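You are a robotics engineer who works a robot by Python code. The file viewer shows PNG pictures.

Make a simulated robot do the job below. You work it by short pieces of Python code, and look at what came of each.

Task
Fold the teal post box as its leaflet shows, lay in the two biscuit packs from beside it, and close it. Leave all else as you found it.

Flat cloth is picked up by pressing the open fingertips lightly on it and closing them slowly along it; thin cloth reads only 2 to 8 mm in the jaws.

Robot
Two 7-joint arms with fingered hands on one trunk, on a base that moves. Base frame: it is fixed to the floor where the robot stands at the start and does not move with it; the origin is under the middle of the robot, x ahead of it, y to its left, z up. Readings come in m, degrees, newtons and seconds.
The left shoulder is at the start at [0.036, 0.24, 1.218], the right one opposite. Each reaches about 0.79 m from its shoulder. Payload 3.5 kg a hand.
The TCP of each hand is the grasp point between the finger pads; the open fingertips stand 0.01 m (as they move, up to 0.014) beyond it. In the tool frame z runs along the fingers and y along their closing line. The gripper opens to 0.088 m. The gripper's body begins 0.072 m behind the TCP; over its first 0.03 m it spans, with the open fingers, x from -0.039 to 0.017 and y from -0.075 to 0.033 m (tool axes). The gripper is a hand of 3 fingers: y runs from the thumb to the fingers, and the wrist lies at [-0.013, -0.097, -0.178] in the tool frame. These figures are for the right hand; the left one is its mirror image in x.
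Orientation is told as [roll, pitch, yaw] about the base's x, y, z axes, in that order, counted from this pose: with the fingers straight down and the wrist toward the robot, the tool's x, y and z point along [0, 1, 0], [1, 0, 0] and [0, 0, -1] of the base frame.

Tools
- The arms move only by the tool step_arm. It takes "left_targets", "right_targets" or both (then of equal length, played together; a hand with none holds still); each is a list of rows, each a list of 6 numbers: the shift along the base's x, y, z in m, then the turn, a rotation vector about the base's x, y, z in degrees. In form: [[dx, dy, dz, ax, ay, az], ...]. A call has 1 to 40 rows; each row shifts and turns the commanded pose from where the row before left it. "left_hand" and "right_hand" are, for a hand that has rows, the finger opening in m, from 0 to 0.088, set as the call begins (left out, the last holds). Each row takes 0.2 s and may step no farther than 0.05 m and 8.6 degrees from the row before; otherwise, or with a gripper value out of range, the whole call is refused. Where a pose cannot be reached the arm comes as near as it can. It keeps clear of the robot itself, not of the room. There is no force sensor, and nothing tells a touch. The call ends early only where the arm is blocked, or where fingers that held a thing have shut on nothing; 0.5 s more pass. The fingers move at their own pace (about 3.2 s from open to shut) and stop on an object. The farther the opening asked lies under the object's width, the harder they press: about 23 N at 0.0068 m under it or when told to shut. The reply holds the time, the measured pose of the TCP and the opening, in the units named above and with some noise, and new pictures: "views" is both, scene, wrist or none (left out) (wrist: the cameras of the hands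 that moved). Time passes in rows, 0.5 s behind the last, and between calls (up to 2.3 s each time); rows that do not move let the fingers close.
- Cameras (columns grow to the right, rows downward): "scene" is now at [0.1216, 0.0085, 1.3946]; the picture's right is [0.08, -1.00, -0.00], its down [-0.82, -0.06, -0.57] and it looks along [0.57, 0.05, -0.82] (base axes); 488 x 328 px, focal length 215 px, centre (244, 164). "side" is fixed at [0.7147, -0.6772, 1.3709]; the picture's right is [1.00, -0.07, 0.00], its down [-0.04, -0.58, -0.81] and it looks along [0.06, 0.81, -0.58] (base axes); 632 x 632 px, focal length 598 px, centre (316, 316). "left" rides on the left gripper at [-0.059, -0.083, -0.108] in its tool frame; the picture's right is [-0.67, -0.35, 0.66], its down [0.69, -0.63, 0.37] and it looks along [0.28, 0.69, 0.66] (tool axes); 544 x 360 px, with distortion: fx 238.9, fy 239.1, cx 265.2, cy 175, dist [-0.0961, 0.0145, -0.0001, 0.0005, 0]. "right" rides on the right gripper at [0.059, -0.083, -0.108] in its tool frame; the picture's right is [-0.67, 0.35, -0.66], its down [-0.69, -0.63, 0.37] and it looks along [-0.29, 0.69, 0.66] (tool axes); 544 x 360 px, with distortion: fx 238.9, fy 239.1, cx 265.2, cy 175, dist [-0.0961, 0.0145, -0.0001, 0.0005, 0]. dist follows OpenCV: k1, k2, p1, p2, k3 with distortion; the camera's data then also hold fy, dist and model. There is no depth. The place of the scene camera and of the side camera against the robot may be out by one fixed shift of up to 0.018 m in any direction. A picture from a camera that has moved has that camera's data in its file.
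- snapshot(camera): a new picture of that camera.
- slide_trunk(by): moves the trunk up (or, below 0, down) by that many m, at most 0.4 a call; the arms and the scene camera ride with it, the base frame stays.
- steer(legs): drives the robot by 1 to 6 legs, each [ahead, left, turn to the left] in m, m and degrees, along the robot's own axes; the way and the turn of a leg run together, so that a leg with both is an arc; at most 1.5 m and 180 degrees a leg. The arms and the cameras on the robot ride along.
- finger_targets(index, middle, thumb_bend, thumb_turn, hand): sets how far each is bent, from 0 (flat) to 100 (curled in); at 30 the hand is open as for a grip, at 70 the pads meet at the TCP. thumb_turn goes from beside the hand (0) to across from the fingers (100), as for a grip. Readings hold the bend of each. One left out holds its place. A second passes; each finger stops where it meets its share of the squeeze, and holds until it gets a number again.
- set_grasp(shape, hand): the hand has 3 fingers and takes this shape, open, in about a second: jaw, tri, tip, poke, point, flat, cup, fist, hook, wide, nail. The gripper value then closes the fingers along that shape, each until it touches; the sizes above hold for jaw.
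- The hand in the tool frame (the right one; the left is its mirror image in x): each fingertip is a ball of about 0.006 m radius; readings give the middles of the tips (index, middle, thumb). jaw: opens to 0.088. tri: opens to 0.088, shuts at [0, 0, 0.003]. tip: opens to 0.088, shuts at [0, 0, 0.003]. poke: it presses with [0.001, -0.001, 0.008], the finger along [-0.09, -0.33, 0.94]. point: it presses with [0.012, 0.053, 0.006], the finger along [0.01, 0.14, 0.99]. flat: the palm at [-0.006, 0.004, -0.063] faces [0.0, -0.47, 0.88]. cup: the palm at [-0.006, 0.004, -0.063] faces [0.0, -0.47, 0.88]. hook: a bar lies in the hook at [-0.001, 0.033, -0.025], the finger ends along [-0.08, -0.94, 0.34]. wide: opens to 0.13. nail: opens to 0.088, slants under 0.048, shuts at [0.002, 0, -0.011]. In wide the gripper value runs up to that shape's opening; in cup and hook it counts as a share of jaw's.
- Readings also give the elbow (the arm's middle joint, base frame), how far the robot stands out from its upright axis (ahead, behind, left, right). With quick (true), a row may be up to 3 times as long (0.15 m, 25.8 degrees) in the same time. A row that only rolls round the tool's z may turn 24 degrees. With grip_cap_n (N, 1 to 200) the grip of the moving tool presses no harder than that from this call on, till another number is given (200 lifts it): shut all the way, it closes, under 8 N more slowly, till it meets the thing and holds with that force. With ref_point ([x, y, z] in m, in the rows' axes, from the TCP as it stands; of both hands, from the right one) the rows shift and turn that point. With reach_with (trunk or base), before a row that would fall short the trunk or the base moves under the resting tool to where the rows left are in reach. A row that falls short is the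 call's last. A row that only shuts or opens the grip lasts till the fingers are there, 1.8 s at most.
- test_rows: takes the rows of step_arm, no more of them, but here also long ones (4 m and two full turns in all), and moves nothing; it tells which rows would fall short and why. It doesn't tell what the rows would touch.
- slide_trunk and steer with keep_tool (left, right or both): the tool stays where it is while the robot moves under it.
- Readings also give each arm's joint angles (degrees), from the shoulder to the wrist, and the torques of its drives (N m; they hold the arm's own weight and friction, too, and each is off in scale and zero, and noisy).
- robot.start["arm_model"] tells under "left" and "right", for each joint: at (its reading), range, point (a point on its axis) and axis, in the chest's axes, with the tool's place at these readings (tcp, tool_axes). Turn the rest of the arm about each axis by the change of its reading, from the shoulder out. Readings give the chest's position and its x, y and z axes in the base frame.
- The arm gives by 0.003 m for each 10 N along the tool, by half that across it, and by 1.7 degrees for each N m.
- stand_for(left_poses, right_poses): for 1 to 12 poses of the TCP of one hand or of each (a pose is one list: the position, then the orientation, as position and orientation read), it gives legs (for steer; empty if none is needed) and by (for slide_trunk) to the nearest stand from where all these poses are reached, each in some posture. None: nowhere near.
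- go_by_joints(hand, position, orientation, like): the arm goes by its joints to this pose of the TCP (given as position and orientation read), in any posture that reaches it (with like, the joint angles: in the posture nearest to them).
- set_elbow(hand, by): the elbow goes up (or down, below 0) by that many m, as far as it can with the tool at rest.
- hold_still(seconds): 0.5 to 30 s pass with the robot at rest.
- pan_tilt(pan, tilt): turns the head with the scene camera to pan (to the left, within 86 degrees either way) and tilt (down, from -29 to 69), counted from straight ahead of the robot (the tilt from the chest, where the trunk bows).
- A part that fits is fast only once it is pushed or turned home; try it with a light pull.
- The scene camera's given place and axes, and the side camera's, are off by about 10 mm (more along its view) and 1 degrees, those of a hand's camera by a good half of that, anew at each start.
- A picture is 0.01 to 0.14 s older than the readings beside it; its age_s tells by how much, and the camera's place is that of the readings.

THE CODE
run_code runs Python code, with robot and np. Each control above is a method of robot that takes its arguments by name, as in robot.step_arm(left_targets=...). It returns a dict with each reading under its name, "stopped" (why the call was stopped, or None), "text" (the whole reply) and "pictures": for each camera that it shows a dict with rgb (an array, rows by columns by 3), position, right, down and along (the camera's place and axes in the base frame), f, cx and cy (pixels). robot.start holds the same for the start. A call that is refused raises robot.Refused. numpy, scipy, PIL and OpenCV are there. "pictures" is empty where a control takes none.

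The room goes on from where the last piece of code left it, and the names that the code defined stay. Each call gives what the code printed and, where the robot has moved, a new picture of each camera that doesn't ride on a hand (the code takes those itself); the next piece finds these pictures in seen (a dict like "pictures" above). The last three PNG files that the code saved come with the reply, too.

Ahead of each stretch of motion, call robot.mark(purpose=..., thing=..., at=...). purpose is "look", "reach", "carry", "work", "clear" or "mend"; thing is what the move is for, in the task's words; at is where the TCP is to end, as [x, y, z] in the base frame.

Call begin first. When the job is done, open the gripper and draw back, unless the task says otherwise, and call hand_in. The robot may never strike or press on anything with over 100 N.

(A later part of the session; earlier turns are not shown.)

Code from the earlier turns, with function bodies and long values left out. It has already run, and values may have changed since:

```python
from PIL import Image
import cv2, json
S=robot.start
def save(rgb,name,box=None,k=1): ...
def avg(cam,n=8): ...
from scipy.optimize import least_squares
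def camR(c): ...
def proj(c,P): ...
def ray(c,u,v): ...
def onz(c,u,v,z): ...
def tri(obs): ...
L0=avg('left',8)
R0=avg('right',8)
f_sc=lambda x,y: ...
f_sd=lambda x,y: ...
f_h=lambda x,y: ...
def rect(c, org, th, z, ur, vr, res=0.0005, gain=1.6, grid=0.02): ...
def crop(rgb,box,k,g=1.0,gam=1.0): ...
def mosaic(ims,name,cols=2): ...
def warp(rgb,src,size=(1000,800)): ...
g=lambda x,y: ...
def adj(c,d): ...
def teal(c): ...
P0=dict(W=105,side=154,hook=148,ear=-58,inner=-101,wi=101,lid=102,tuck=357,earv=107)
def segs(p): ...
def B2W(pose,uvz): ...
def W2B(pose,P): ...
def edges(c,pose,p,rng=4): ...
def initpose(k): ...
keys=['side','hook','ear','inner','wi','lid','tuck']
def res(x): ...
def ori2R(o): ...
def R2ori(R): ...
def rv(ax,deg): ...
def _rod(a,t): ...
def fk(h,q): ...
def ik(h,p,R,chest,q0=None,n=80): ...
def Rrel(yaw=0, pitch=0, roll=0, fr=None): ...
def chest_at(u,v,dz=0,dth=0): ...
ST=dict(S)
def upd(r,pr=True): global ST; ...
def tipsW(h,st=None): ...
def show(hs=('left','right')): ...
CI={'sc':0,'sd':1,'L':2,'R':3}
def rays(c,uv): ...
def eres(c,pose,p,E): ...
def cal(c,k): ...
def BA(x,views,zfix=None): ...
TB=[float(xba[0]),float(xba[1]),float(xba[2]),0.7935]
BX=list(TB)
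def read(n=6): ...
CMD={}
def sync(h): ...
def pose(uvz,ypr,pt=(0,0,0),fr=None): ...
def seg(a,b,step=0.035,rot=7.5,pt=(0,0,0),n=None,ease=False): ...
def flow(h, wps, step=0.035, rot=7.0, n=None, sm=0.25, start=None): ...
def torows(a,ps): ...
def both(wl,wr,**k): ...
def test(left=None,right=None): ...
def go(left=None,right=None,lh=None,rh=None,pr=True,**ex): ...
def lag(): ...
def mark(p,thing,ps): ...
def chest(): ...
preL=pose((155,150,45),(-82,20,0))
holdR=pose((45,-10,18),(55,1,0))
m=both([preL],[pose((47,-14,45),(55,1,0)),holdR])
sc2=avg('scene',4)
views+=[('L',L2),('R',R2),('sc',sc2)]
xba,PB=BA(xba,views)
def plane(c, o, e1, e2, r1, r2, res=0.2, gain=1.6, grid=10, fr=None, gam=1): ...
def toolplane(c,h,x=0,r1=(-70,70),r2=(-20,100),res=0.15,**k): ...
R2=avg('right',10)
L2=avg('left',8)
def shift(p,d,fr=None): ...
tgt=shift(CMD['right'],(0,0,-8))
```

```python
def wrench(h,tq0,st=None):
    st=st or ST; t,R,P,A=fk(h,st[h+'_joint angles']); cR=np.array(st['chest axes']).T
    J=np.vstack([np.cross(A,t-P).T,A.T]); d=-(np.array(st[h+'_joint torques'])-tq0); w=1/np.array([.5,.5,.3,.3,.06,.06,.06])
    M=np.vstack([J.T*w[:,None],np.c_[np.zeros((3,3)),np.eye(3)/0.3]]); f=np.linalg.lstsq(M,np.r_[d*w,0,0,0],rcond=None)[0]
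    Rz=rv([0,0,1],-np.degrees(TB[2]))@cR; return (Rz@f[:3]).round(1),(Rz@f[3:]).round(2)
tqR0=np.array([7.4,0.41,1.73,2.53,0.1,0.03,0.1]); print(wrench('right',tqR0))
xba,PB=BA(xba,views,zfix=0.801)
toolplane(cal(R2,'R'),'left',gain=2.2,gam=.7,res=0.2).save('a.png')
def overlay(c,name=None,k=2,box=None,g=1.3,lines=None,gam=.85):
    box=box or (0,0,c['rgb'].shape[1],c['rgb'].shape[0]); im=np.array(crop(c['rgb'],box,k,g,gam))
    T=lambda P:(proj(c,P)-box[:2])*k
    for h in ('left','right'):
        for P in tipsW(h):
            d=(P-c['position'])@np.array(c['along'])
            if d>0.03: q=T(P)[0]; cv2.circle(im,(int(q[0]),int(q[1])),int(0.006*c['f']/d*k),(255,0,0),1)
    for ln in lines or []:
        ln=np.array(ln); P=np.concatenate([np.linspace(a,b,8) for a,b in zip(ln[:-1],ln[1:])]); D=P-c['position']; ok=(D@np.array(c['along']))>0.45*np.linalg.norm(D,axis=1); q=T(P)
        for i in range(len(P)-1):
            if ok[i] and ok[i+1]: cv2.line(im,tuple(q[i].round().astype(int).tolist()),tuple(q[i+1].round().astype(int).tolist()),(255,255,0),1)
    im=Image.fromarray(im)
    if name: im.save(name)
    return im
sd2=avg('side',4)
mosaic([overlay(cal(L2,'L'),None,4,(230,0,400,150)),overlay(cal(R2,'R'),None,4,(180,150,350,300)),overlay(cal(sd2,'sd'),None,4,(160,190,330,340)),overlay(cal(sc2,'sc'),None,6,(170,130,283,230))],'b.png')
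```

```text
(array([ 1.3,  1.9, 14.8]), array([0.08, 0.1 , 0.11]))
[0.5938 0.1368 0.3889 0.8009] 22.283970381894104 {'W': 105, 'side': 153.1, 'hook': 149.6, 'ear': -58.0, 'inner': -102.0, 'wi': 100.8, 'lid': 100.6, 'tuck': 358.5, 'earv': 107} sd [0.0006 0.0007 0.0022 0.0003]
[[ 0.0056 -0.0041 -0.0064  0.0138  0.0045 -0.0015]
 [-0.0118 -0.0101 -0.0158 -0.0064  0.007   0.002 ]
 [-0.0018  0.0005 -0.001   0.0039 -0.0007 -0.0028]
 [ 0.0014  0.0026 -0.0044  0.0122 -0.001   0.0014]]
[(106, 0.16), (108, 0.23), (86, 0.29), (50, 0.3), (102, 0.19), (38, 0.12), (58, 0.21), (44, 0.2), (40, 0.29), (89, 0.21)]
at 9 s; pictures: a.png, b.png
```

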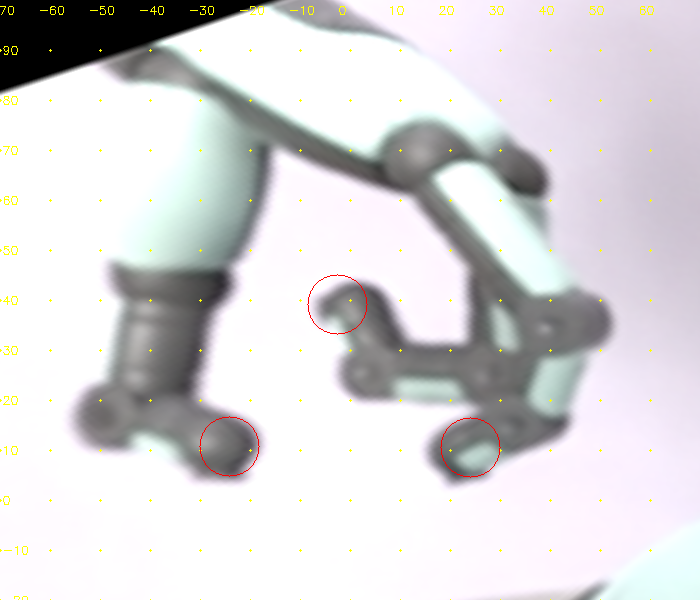

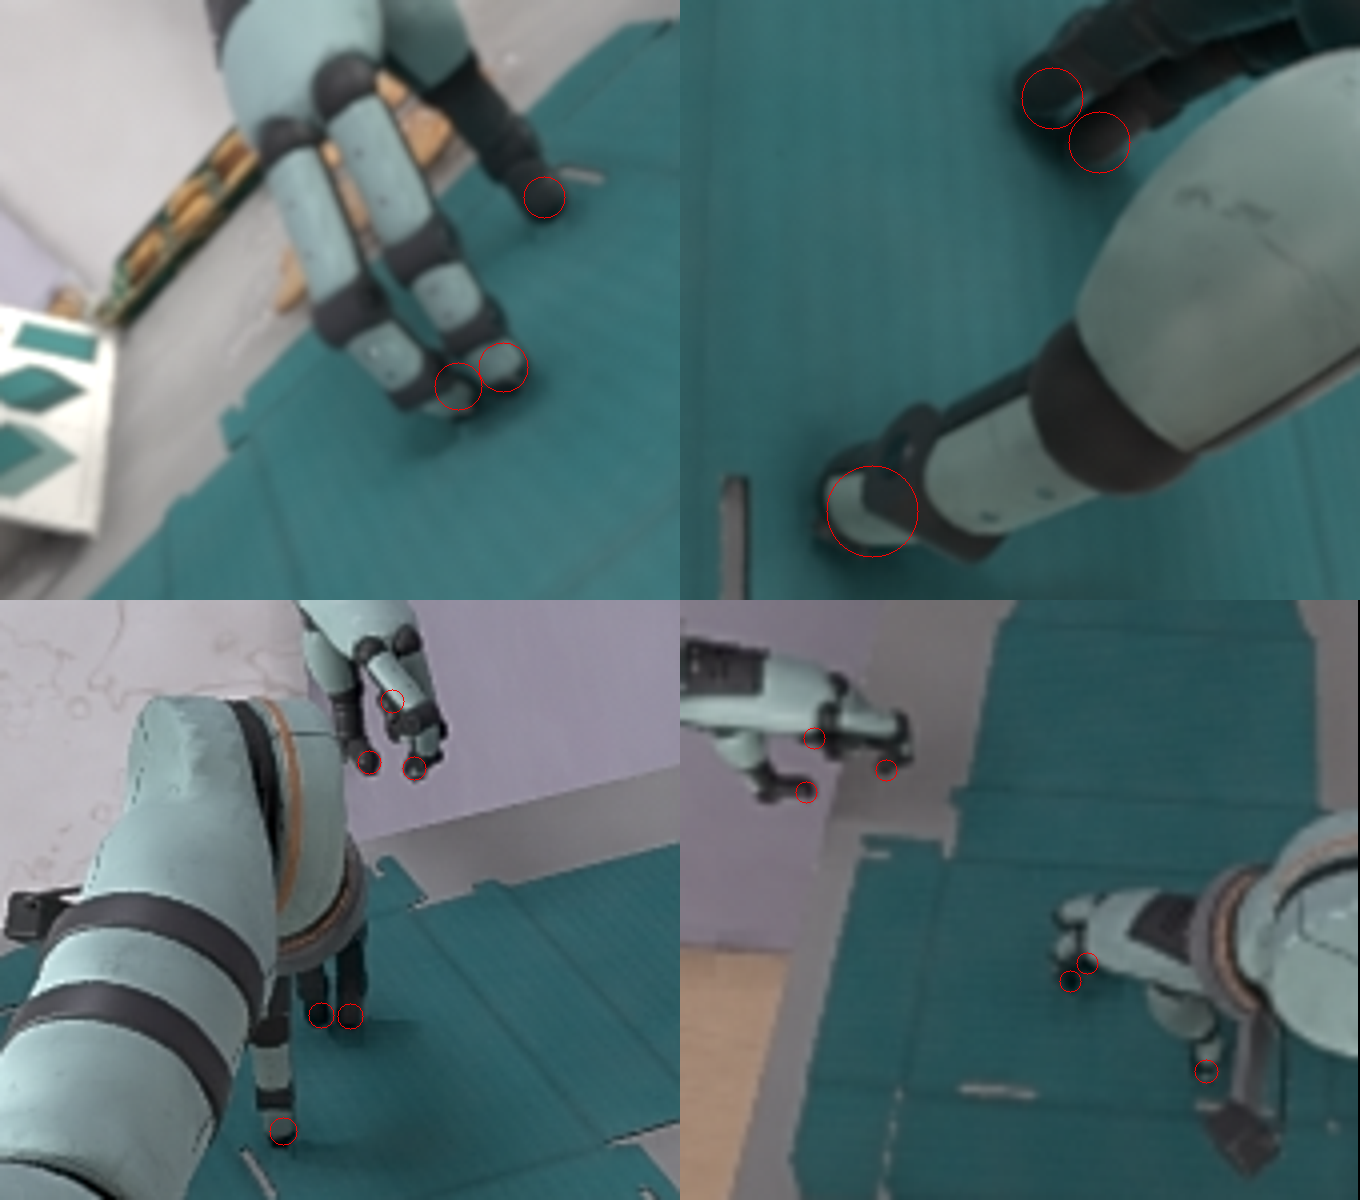

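```python
TB=[float(xba[0]),float(xba[1]),float(xba[2]),0.7997]; BX=list(TB)
a=shift(CMD['right'],(-1,1,4)); b=shift(a,(-45,45,0))
mark('work','teal post box',b)
go(right=[a]+seg(a,b,n=7,ease=True))
print(wrench('right',tqR0))
def snap(n=3):
    global cL,cR,cS,cD
    cL=cal(avg('left',n),'L');cR=cal(avg('right',n),'R');cS=cal(avg('scene',n),'sc');cD=cal(avg('side',n),'sd')
snap()
def fitflat(p0,cs):
    p=np.array(p0[:3],float)
    for it in range(3):
        Es=[edges(c,[*p,0.801],PB,7 if it==0 else 4) for c in cs]
        p=least_squares(lambda p:np.concatenate([eres(c,[*p,0.801],PB,e) for c,e in zip(cs,Es)]),p,loss='soft_l1',x_scale=[.001,.001,.005]).x
    print(W2B(TB,[p[0],p[1],0.8])[0,:2].round(1),round(np.degrees(p[2]-TB[2]),2),[(len(e),round(float(eres(c,[*p,0.801],PB,e).std()),2)) for c,e in zip(cs,Es)])
    return [*map(float,p),TB[3]]
p0=[*B2W(TB,[[-44,44]])[0,:2],TB[2]]
p1=fitflat(p0,[cS,cD]); BX=fitflat(p1,[cS,cD,cL,cR])
save(cL['rgb'],'a.png',None,1.5);save(cR['rgb'],'b.png',None,1.5)
```

```text
t 10.7 stopped None
  right tcp [-1.6 35.8 11.3] ori [-0.1, -1.1, 77.7] w 0.0682 jaw [38.0, 38.0, 40.0, 99.0]
     tips [[17.9, 71.9, 9.0], [28.2, 64.4, 10.1], [-24.4, 0.7, 8.8]] q [26, 12, -50, 100, 42, -76, 27] tq [3.16, -1.03, -0.96, 0.72, 0.96, -0.02, 0.29]
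  lag left [ 0.6 -0.3  1.5] [0. 0. 0.]
  lag right [ 1.2 -0.2  4. ] [-0.03 -0.22  0.1 ]
(array([ 3.7, -3.9,  7.6]), array([0.05, 0.05, 0.17]))
[-17.4  13.2] 1.98 [(42, 0.88), (30, 1.23)]
[-17.6  17.3] -0.54 [(93, 0.35), (74, 0.34), (44, 0.55), (36, 0.94)]
at 11 s; pictures: scene, side, a.png, b.png
```

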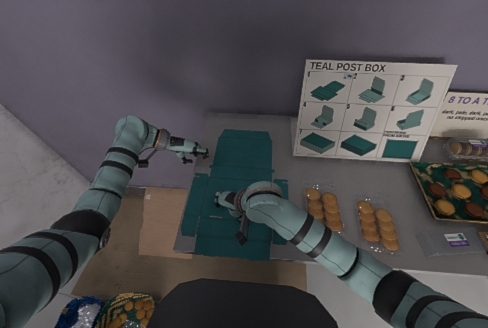

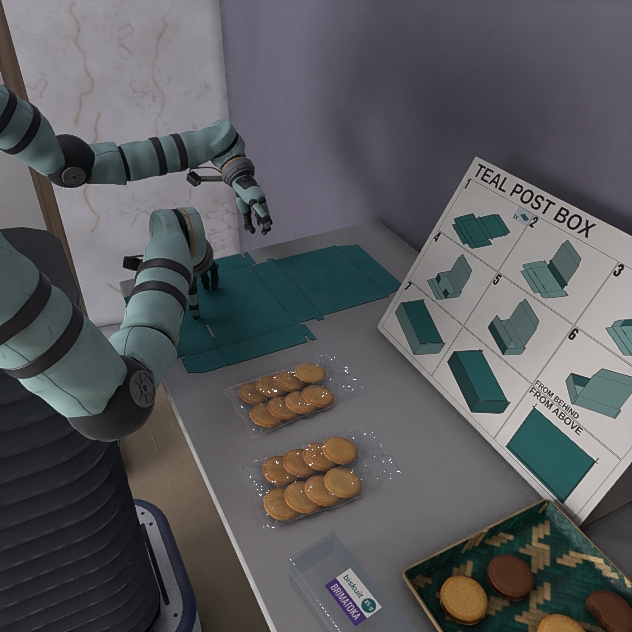

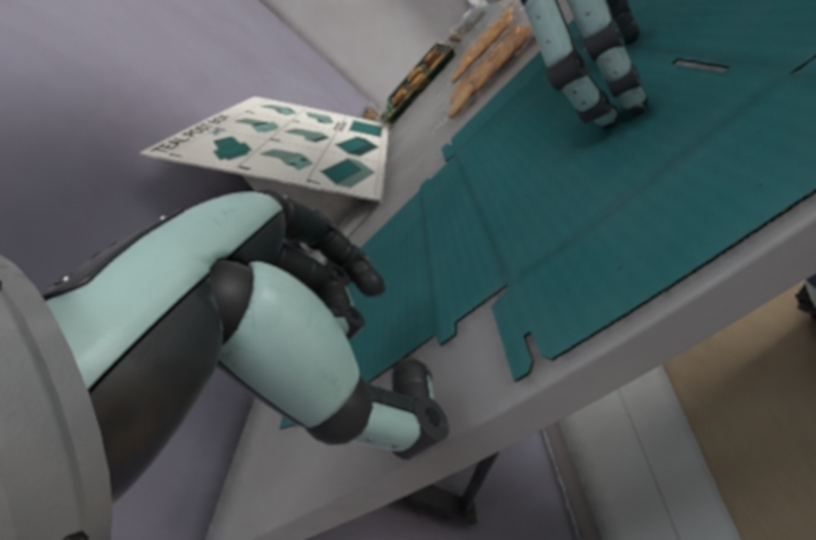

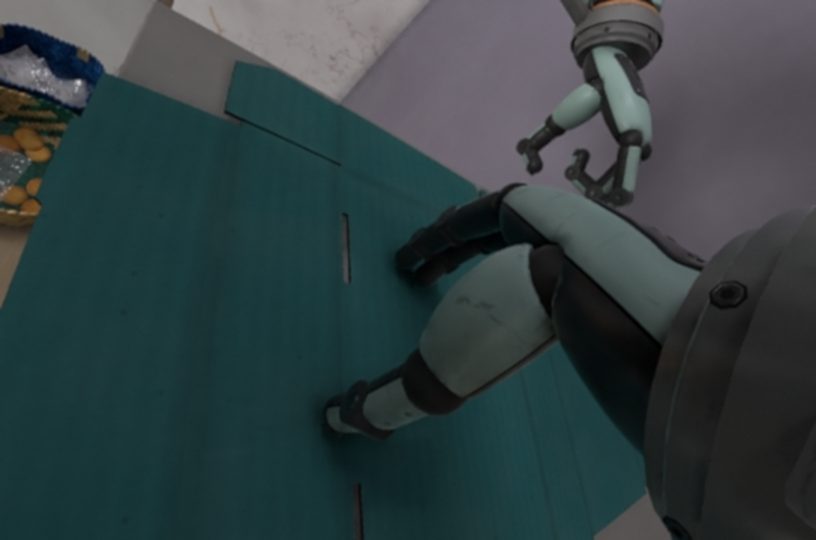

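```python
BX=fitflat(BX,[cS,cD,cL,cR])
def show(hs=('left','right')):
    print('t',ST['time'],'stopped',ST['stopped'])
    for h in hs:
        print(' ',h,'tcp',W2B(BX,ST[h+'_position'])[0].round(1),'ori',ST[h+'_orientation'],'w',ST[h+'_width'],ST[h+'_shape'],ST[h+'_bend'])
        print('     tips',W2B(BX,tipsW(h)).round(1).tolist(),'tool',(np.array(ST[h+'_fingertips'])*1000).round(1).tolist()); print('     q',np.round(ST[h+'_joint angles']).astype(int).tolist(),'tq',ST[h+'_joint torques'])
NL=(-0.7,-20.5,-3.2)
hR=pose((44,-36,10),(65,1,0))
wl=[pose((201,110,12),(-84,7,0),NL),pose((201,109,1.5),(-84,7,0),NL)]
wr=[shift(CMD['right'],(2,-3,14)),shift(hR,(0,0,10)),shift(hR,(0,0,-5))]
m=both(wl,wr,step=0.015,rot=4); test(**m)
def arc(p,c,ax,a0,a1,n,fr=None,hand=1.0):
    fr=fr or BX; C=B2W(fr,[c])[0]; A=rv([0,0,1],np.degrees(fr[2]))@np.array(ax,float)
    return [(C+rv(A,a)@(p[0]-C),rv(A,a)@p[1]) for a in np.linspace(a0,a1,n+1)[1:]]
e=pose((201,98,0),(-84,7,0),NL)
test(left=m['left']+[e]+arc(e,(136.5,0,0.8),(0,-1,0),0,120,16))
mark('reach','teal post box',wl[-1])
go(**m,rh=0.088); print(wrench('right',tqR0))
snap(); save(cL['rgb'],'a.png',None,1.5);save(cR['rgb'],'b.png',None,1.5)
```

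```text
[-17.4  17.3] -0.56 [(93, 0.33), (73, 0.37), (45, 0.68), (38, 1.04)]
8 rows: every row is in reach
left fingertips at the last pose, as now bent (base frame): [[0.738, 0.283, 0.813], [0.732, 0.314, 0.839], [0.716, 0.326, 0.808]]
right fingertips at the last pose, as now bent (base frame): [[0.624, 0.17, 0.802], [0.638, 0.169, 0.802], [0.625, 0.087, 0.802]]
25 rows: every row is in reach
left fingertips at the last pose, as now bent (base frame): [[0.637, 0.231, 0.854], [0.603, 0.251, 0.847], [0.626, 0.278, 0.852]]
t 13.4 stopped None
  left tcp [205.3  89.1  -0.4] ori [0.1, -6.8, -62.0] w 0.0369 nail [62.0, 93.0, 41.0, 100.0]
     tips [[206.2, 66.5, 12.9], [212.7, 97.2, 38.1], [201.9, 114.1, 7.4]] tool [[-1.6, 24.0, -10.5], [8.3, -2.6, -39.1], [-0.7, -24.1, -10.7]]
     q [48, 13, -5, 41, 89, -92, -60] tq [14.83, 4.1, 1.45, 4.48, 0.35, 0.11, 0.02]
  right tcp [ 44.7 -36.4   9.6] ori [-0.2, -1.8, 86.7] w 0.0819 jaw [30.0, 30.0, 34.0, 98.0]
     tips [[60.3, 10.0, 8.7], [74.7, 4.9, 7.8], [23.5, -82.8, 7.2]] tool [[5.5, 48.6, 2.4], [-9.7, 50.0, 3.4], [-0.4, -51.1, 0.8]]
     q [28, 22, -47, 100, 58, -70, 10] tq [3.39, 2.09, -0.3, 0.34, 0.14, -0.73, 0.11]
  lag left [ 1.5  0.6 -1.2] [ 0.21 -0.08  0.29]
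  lag right [ 0.7 -0.4  4.6] [ 0.64 -0.53 -0.03]
(array([2.6, 1.7, 7.2]), array([-0.22,  0.14,  0.09]))
at 14 s; pictures: scene, side, a.png, b.png
```

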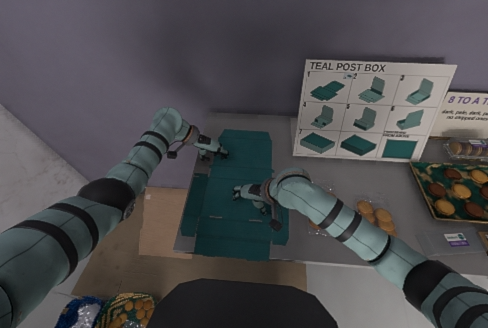

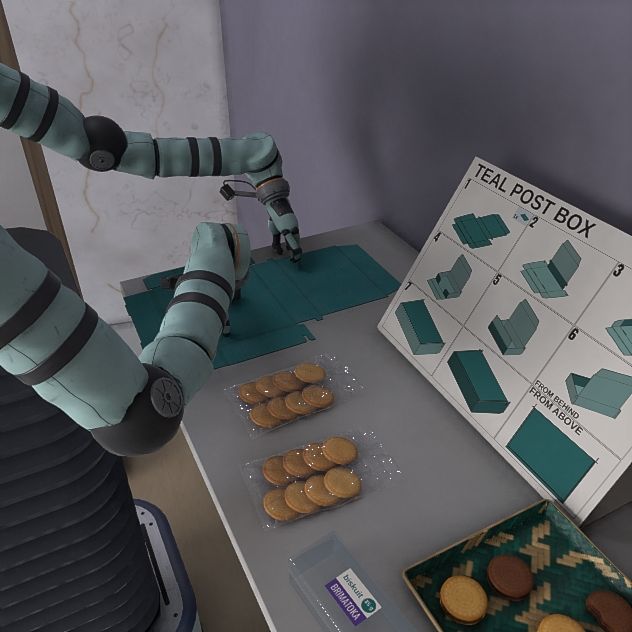

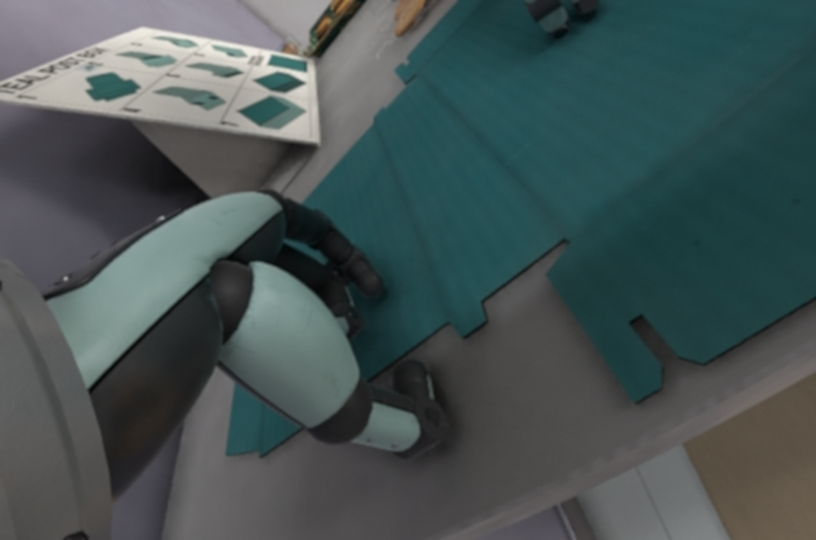

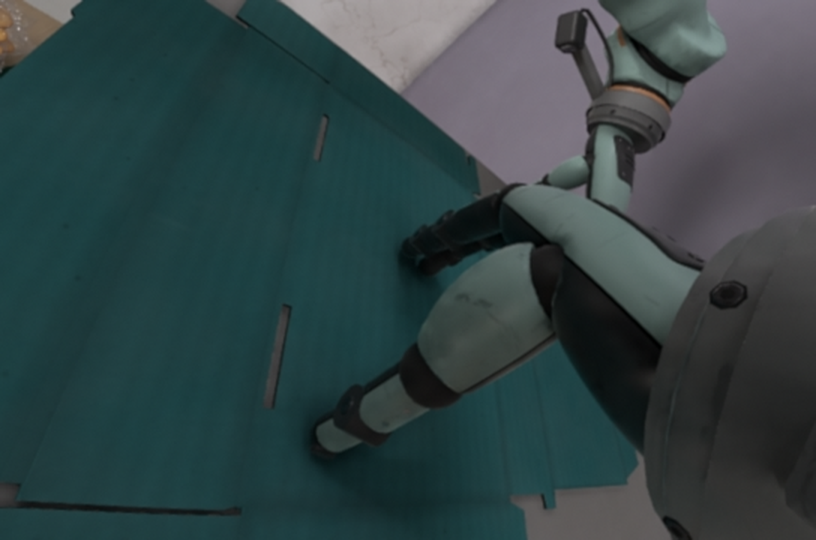

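```python
# articulated model of the blank (mm, mid-surface)
def hinge(P,c,ax,a): return (np.array(P,float)-c)@rv(ax,a).T+c
HZ=0.8
def model(A):
    g=lambda k:A.get(k,0.0); Z=lambda p:np.c_[np.array(p,float),np.full(len(p),HZ)]; M={}
    M['base']=Z([(-.5,105),(136.5,105),(136.5,-105),(-.5,-105),(-.5,105)])
    fb=lambda P:hinge(P,[136.5,0,HZ],[0,-1,0],g('back')); fl=lambda P:fb(hinge(P,[185.3,0,HZ],[0,-1,0],g('lid'))); ft=lambda P:fl(hinge(P,[315,0,HZ],[0,-1,0],g('tuck')))
    M['back']=fb(Z([(136.5,102.3),(172.5,102.3),(172.8,110.3),(184,110.3),(185.3,102),(185.3,-102),(184,-110.3),(172.8,-110.3),(172.5,-102.3),(136.5,-102.3)]))
    M['lid']=fl(Z([(185.3,100.4),(315,100.4),(315,-100.4),(185.3,-100.4)])); M['tuck']=ft(Z([(315,96),(357,85),(357,-85),(315,-96)]))
    for s,n in ((1,'L'),(-1,'R')):
        fs=lambda P:hinge(P,[0,105*s,HZ],[s,0,0],g('side'+n)); fe=lambda P:fs(hinge(P,[2,0,HZ],[0,1,0],g('ear'+n)))
        M['side'+n]=fs(Z([(2,105*s),(2,153*s),(131.5,153*s),(135,149.5*s),(135,136.5*s),(139.3,136.5*s),(139.3,149.5*s),(142.5,153*s),(149,153*s),(149,109.5*s),(137,105.5*s)]))
        M['ear'+n]=fe(Z([(2,152*s),(-38,152*s),(-57.5,142.5*s),(-57.5,107.3*s),(2,107.3*s)]))
        M['slot'+n]=Z([(2,40*s),(6.3,40*s),(6.3,76*s),(2,76*s),(2,40*s)])
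    ff=lambda P:hinge(P,[-.5,0,HZ],[0,1,0],g('front')); fp=lambda P:ff(hinge(P,[-49.5,0,HZ],[0,1,0],g('spine'))); fi=lambda P:fp(hinge(P,[-54,0,HZ],[0,1,0],A.get('inner',g('spine'))))
    M['front']=ff(Z([(-.5,105),(-49.5,105),(-49.5,-105),(-.5,-105)]))
    M['inner']=fi(Z([(-54,102),(-101,99.5),(-101,76),(-103.3,73.5),(-103.3,43),(-101,40.5),(-101,-40.5),(-103.3,-43),(-103.3,-73.5),(-101,-76),(-101,-99.5),(-54,-102),(-54,102)]))
    return M
ANG={}
def mlines(A=None,fr=None): return [B2W(fr or BX,p) for p in model(A or ANG).values()]
def view(lines=True,A=None):
    ln=mlines(A) if lines else None
    overlay(cL,'a.png',2,lines=ln);overlay(cR,'b.png',2,lines=ln,g=1.6)
    mosaic([overlay(cS,None,4,(150,110,320,280),1.6,ln),overlay(cD,None,2.5,(110,130,400,402),1.3,ln)],'c.png')
view()
```

```text
at 14 s; pictures: a.png, b.png, c.png
```

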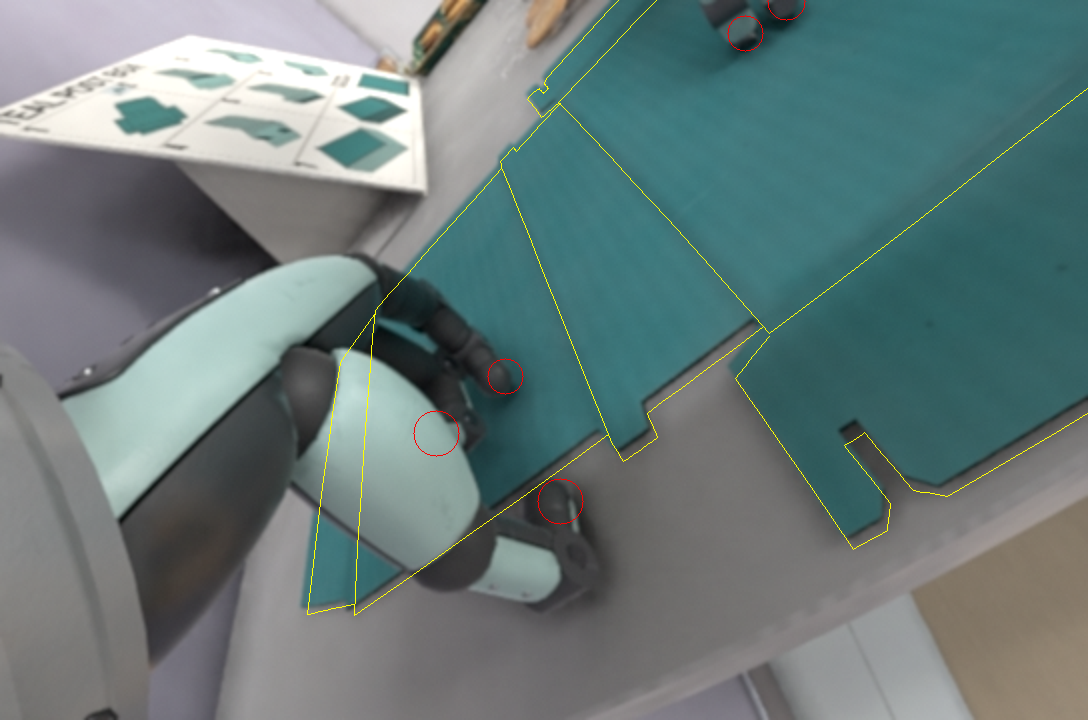

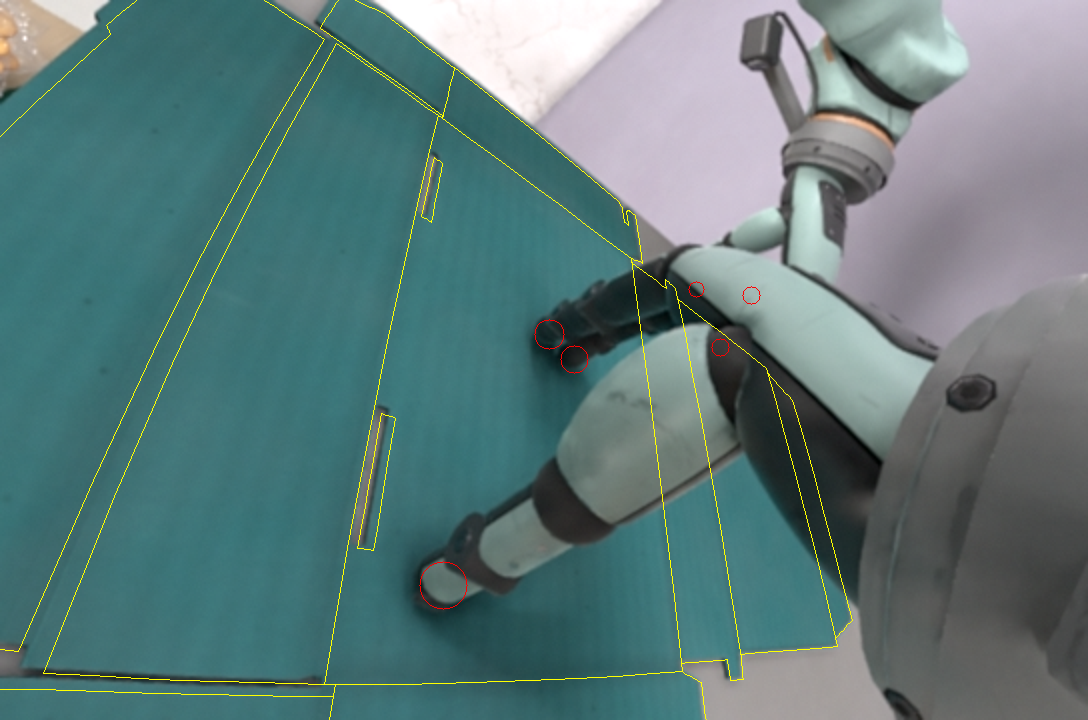

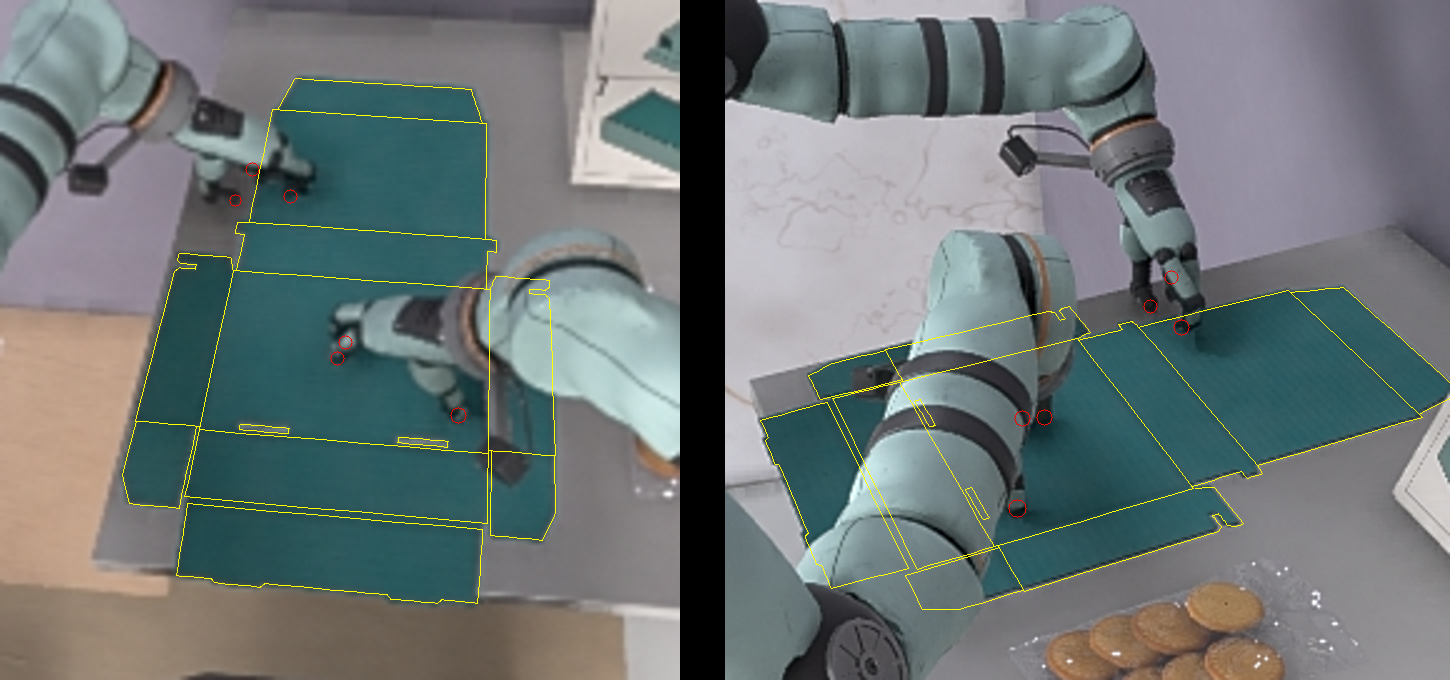

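```python
L3=avg('left',6);R3=avg('right',6);sc3=avg('scene',4);sd3=avg('side',4)
views2=views+[('L',L3),('R',R3),('sc',sc3),('sd',sd3)]; grp=[0]*len(views)+[1]*4
def camtool(c,st,h):
    R=ori2R(st[h+'_orientation']); q=dict(c); q['position']=R.T@(np.array(c['position'])-st[h+'_position'])
    for k in ('right','down','along'): q[k]=R.T@np.array(c[k])
    return q
cLt=camtool(L0,S,'left'); cRt=camtool(R0,S,'right'); print(cLt['position'],cRt['position'],camtool(L3,ST,'left')['position'],camtool(R3,ST,'right')['position'])
cLt['position']=np.array([-0.059,-0.083,-0.108]); cRt['position']=np.array([0.059,-0.083,-0.108])
own=[('L',cLt,(-0.7,-24.1,-10.7),(549,502)),('L',cLt,(-1.6,24,-10.5),(493,375)),('L',cLt,(-5.2,49,2.5),(505,337)),('L',cLt,(8.7,50.5,2.7),(481,361)),
     ('R',cRt,(5.9,49.1,1.7),(551,329)),('R',cRt,(-9,50,3.1),(574,353)),('R',cRt,(.2,-50.1,.3),(437,577)),('L',cLt,(.3,-50.1,1.4),(622,604))]
nv=len(views2)
x2=np.r_[xba[:35],BX[:3],np.zeros(6*nv)]
def cam2(x,i): k,c=views2[i]; j=CI[k]; return adj(c,x[11+6*j:17+6*j]+x[38+6*i:44+6*i])
pz=lambda x,i:(x[:4] if grp[i]==0 else np.r_[x[35:38],x[3]])
for it in range(3):
    p=dict(P0); p.update(zip(keys,x2[4:11])); Es=[edges(cam2(x2,i),pz(x2,i),p,9 if it==0 else 4) for i in range(nv)]
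    if it==2: Es=[[e for e,r in zip(Es[i],eres(cam2(x2,i),pz(x2,i),p,Es[i])) if abs(r)<1.5] for i in range(nv)]
    def res(x):
        p=dict(P0); p.update(zip(keys,x[4:11])); r=[eres(cam2(x,i),pz(x,i),p,Es[i])/1.2 for i in range(nv)]+[[(p['ear']+58)/.1,(x[3]-0.8008)/0.0006]]
        for j in range(4):
            d=x[11+6*j:17+6*j]; s=1 if j<2 else .55; r+=[d[:3]/(0.008*s),d[3:]/(np.radians(.6)*s)]
        d=x[38:].reshape(-1,6); r+=[d[:,:3].ravel()/0.0005,d[:,3:].ravel()/0.002]
        for k,c,P,q in own: j=CI[k]; r+=[(proj(adj(c,x[11+6*j:17+6*j]),np.array(P)/1000)[0]-np.array(q)/2)/1.0]
        return np.concatenate(r)
    o=least_squares(res,x2,loss='soft_l1' if it<2 else 'linear',x_scale=np.r_[[.001]*4,[1]*7,[.001]*(len(x2)-11)],max_nfev=12); x2=o.x
print(x2[:11],x2[35:38]); print(x2[11:35].reshape(4,6)); print(o.fun[-16:]); print(x2[38:].reshape(-1,6)*1000)
xba=x2[:35].copy(); PB=dict(P0); PB.update(zip(keys,x2[4:11])); BX=[*map(float,x2[35:38]),TB[3]]
snap(); view(); show()
```

```text
[-0.0597 -0.0827 -0.1069] [ 0.0573 -0.084  -0.108 ] [-0.0583 -0.0822 -0.1101] [ 0.0592 -0.085  -0.1096]
[   0.5943    0.1357    0.3869    0.8007  153.2356  149.063   -58.     -102.0198  100.8259  100.6722  357.5291] [0.5697 0.1455 0.372 ]
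[[ 0.0052 -0.0034 -0.005   0.0137  0.0069 -0.0007]
 [-0.0116 -0.0079 -0.0151 -0.0053  0.0068  0.0032]
 [-0.0011  0.0004  0.001   0.0071  0.0024 -0.0027]
 [ 0.0027  0.0041 -0.0043  0.0104 -0.0032  0.0031]]
[ 0.1169  0.4538  1.2021  0.3874  0.52   -0.1251  0.2299 -0.688  -0.6352 -0.9088 -0.5453  0.2907  1.4687  0.8485 -1.5943 -0.5114]
[[ 0.1472 -0.2155 -0.0396  2.8384  1.829   0.3912]
 [-0.0156 -0.0206 -0.0275 -0.1407  0.3742  0.2443]
 [-0.5426  0.5655 -0.2155 -0.5768 -2.7888  0.152 ]
 [ 0.042  -0.4884  0.0099  1.9142 -0.4304  1.0488]
 [-0.0751  0.0392 -0.0725 -0.6596 -0.99    0.009 ]
 [ 0.3277 -0.2542 -0.2161  0.5742  1.9784 -0.5511]
 [-0.0719 -0.2614 -0.0059  1.0925 -0.2837  0.8075]
 [-0.1306 -0.3453  0.0393  1.1459 -0.8529 -0.742 ]
 [-0.1885  0.3418 -0.2916 -0.6936  0.3457 -0.8025]
 [-0.0745  0.0279 -0.0636 -0.5203 -0.9752 -0.0403]
 [ 0.3848  0.1757  0.1459 -0.9329  1.5265  0.1218]
 [-0.1137  0.2388  0.283  -0.8126 -0.2362  0.1821]
 [ 0.0227  0.1351  0.1563 -1.1575  0.388  -0.3854]
 [-0.0298 -0.0101 -0.0316 -0.0515 -0.1276 -0.1288]]
t 13.4 stopped None
  left tcp [206.2  90.7  -0.4] ori [0.1, -6.8, -62.0] w 0.0369 nail [62.0, 93.0, 41.0, 100.0]
     tips [[207.3, 68.0, 12.9], [213.6, 98.8, 38.1], [202.6, 115.6, 7.4]] tool [[-1.6, 24.0, -10.5], [8.3, -2.6, -39.1], [-0.7, -24.1, -10.7]]
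     q [48, 13, -5, 41, 89, -92, -60] tq [14.83, 4.1, 1.45, 4.48, 0.35, 0.11, 0.02]
  right tcp [ 46.5 -35.9   9.6] ori [-0.2, -1.8, 86.7] w 0.0819 jaw [30.0, 30.0, 34.0, 98.0]
     tips [[61.8, 10.6, 8.7], [76.2, 5.5, 7.8], [25.6, -82.5, 7.2]] tool [[5.5, 48.6, 2.4], [-9.7, 50.0, 3.4], [-0.4, -51.1, 0.8]]
     q [28, 22, -47, 100, 58, -70, 10] tq [3.39, 2.09, -0.3, 0.34, 0.14, -0.73, 0.11]
at 14 s; pictures: a.png, b.png, c.png
```

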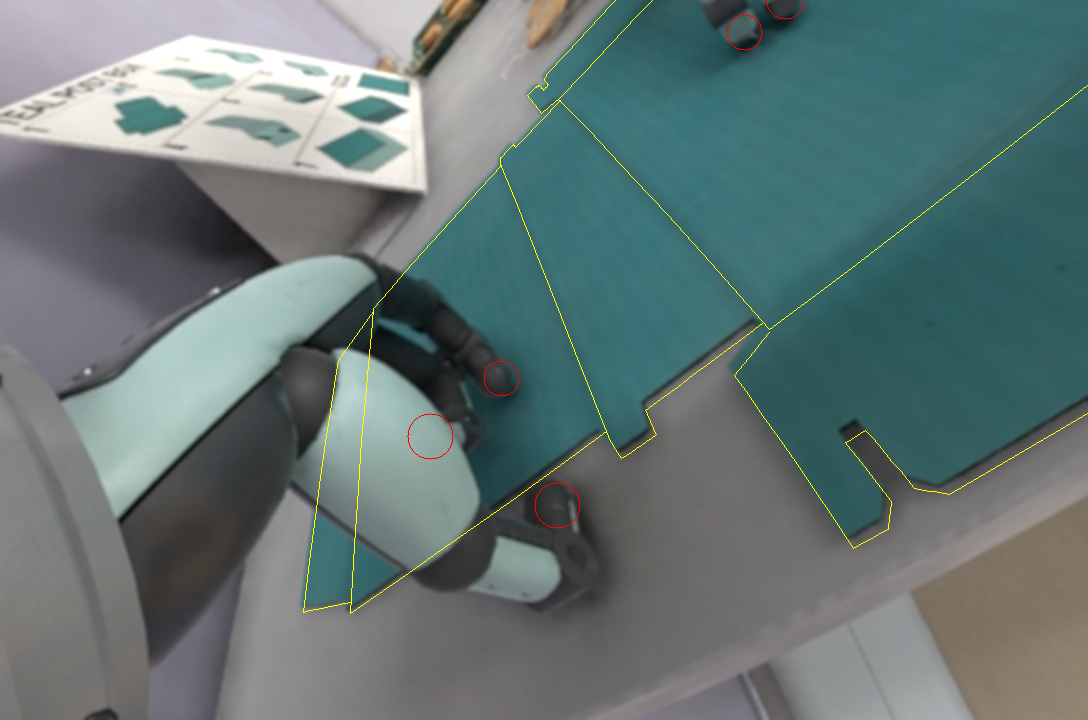

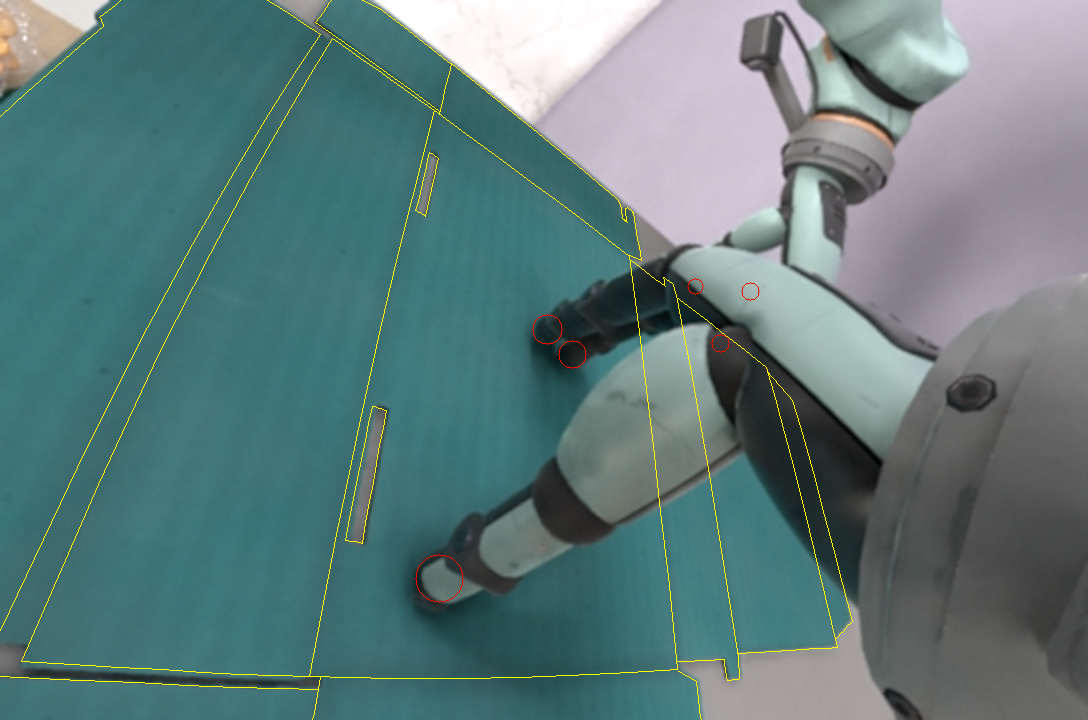

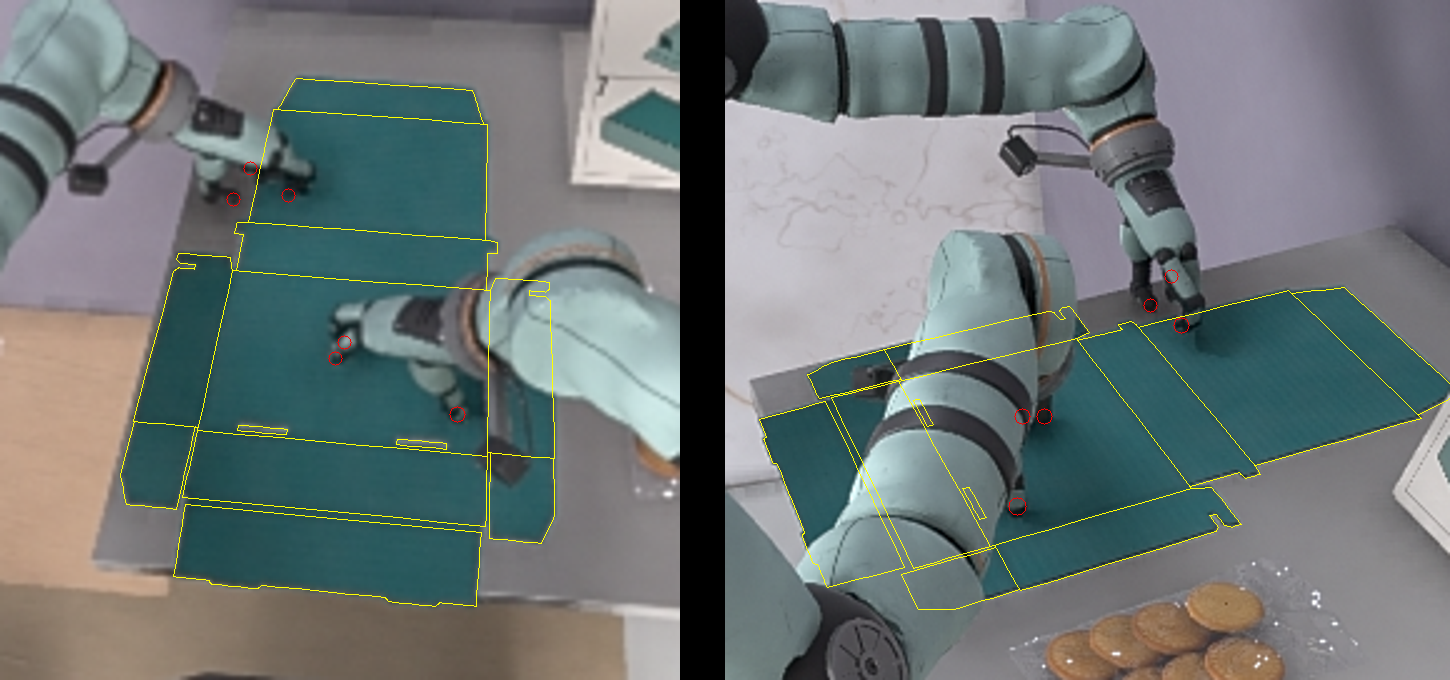

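```python
def avg(cam,n=8):
    ps=[robot.snapshot(camera=cam)['pictures'][cam] for i in range(n)]
    q=dict(ps[-1]); q['rgb']=np.mean([p['rgb'].astype(float) for p in ps],0)
    q['possd']=np.std([p['position'] for p in ps],0)
    for k in ('position','right','down','along'): q[k]=np.mean([p[k] for p in ps],0)
    return q
print(avg('left',6)['possd'])
tqL0=np.array(ST['left_joint torques'])
a=shift(CMD['left'],(0,-2,-2.5)); b=shift(a,(0,-12,0))
mark('work','teal post box',b)
go(left=[a]+seg(a,b,n=4),right=[shift(CMD['right'],(0,0,-2.5))])
print(wrench('left',tqL0),wrench('right',tqR0))
snap(); mosaic([crop(cL['rgb'],(210,170,350,320),5,1.6,.8),crop(cD['rgb'],(245,215,315,290),10,1.5,.8)],'a.png')
```

```text
[0. 0. 0.]
t 15.3 stopped None
  left tcp [205.1  77.8  -2. ] ori [0.1, -6.7, -62.2] w 0.037 nail [62.0, 93.0, 40.0, 100.0]
     tips [[206.0, 55.1, 11.2], [212.5, 85.8, 36.5], [202.2, 104.2, 6.2]] tool [[-1.6, 24.0, -10.5], [8.3, -2.6, -39.1], [0.1, -25.4, -11.2]]
     q [48, 12, -6, 41, 88, -90, -59] tq [14.43, 0.71, 0.93, 4.05, 0.88, 0.09, 0.1]
  right tcp [ 46.7 -36.5   9.6] ori [-0.2, -1.7, 86.7] w 0.0803 jaw [30.0, 30.0, 38.0, 97.0]
     tips [[62.0, 10.1, 8.6], [76.2, 5.3, 8.3], [26.6, -81.6, 6.8]] tool [[5.5, 48.6, 2.4], [-9.4, 50.2, 2.8], [-0.5, -49.5, 1.3]]
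     q [29, 22, -47, 100, 58, -70, 10] tq [2.77, 1.94, -1.4, -1.29, 0.1, -0.78, 0.1]
  lag left [ 0.3  1.8 -0.3] [ 0.31 -0.07  0.09]
  lag right [ 0.9 -0.9  7.1] [ 0.55 -0.48 -0.03]
(array([1.3, 4.4, 1.7]), array([ 0.  , -0.07,  0.05])) (array([ 0.3, -1.4, 13.1]), array([-0.19, -0.05, -0.01]))
at 21 s; pictures: scene, side, a.png
```

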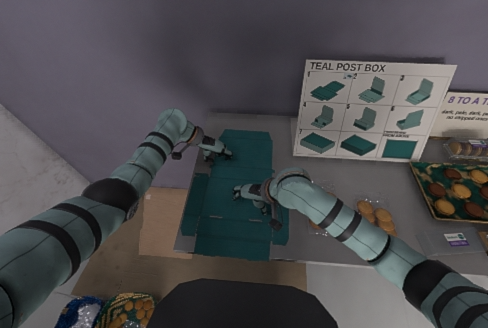

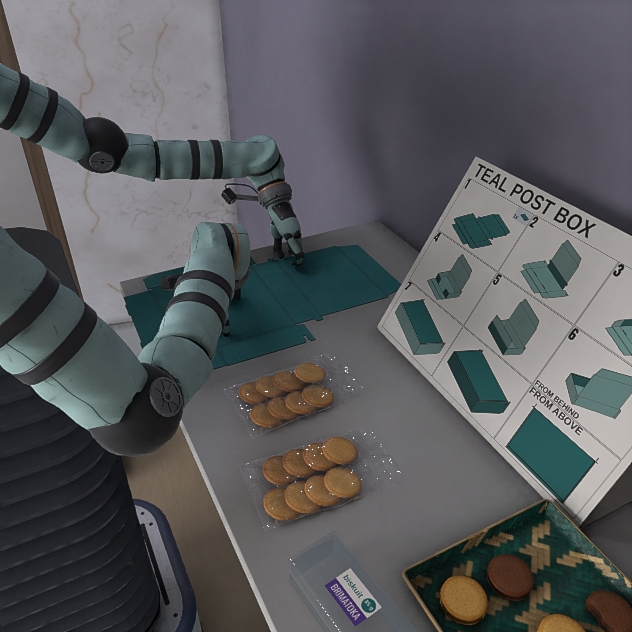

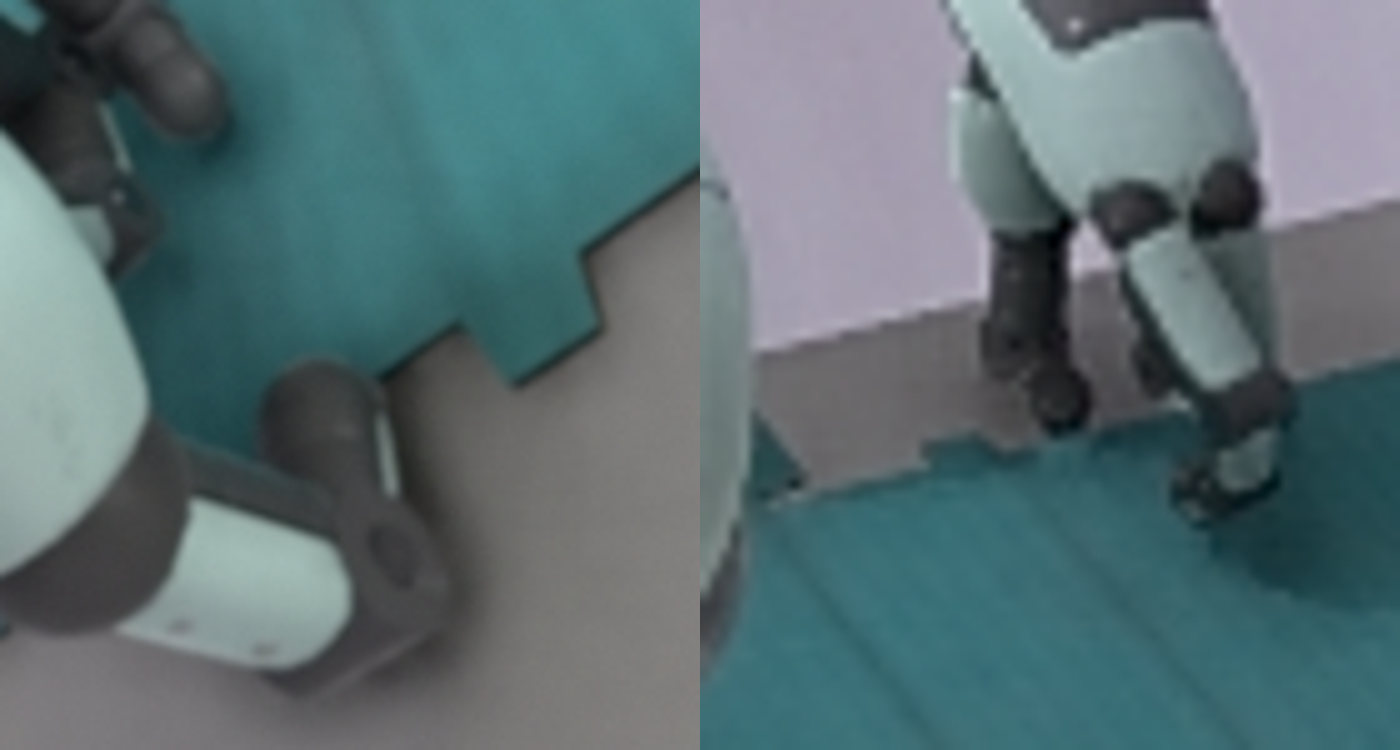

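```python
pB0=shift(CMD['left'],(0,0.5,0.5)); HB=(136.5,0,0.8)
ps=arc(pB0,HB,(0,-1,0),0,18,5)
mark('work','teal post box',ps[-1])
go(left=ps); print(wrench('left',tqL0),wrench('right',tqR0))
snap(); ANG={'back':18}; view()
```

```text
t 23.2 stopped None
  left tcp [201.7  73.6  21.4] ori [18.4, -8.5, -64.5] w 0.0343 nail [62.0, 93.0, 47.0, 100.0]
     tips [[198.6, 51.0, 34.3], [196.7, 81.7, 60.3], [193.0, 96.5, 30.0]] tool [[-1.6, 24.0, -10.5], [8.3, -2.6, -39.1], [-2.9, -21.9, -13.6]]
     q [34, 12, -7, 68, 82, -82, -63] tq [12.13, 3.34, 1.48, 4.82, 0.4, 0.22, 0.02]
  lag left [-0.4 -2.9  1.4] [ 0.15 -0.29  0.3 ]
  lag right [ 0.7 -1.7  8.2] [ 0.54 -0.48 -0.33]
(array([2.9, 0.1, 1.3]), array([ 0.22,  0.57, -0.38])) (array([-0.6, -1. , 14.5]), array([ 0.05, -0.16, -0.13]))
at 29 s; pictures: scene, side, a.png, b.png, c.png
```

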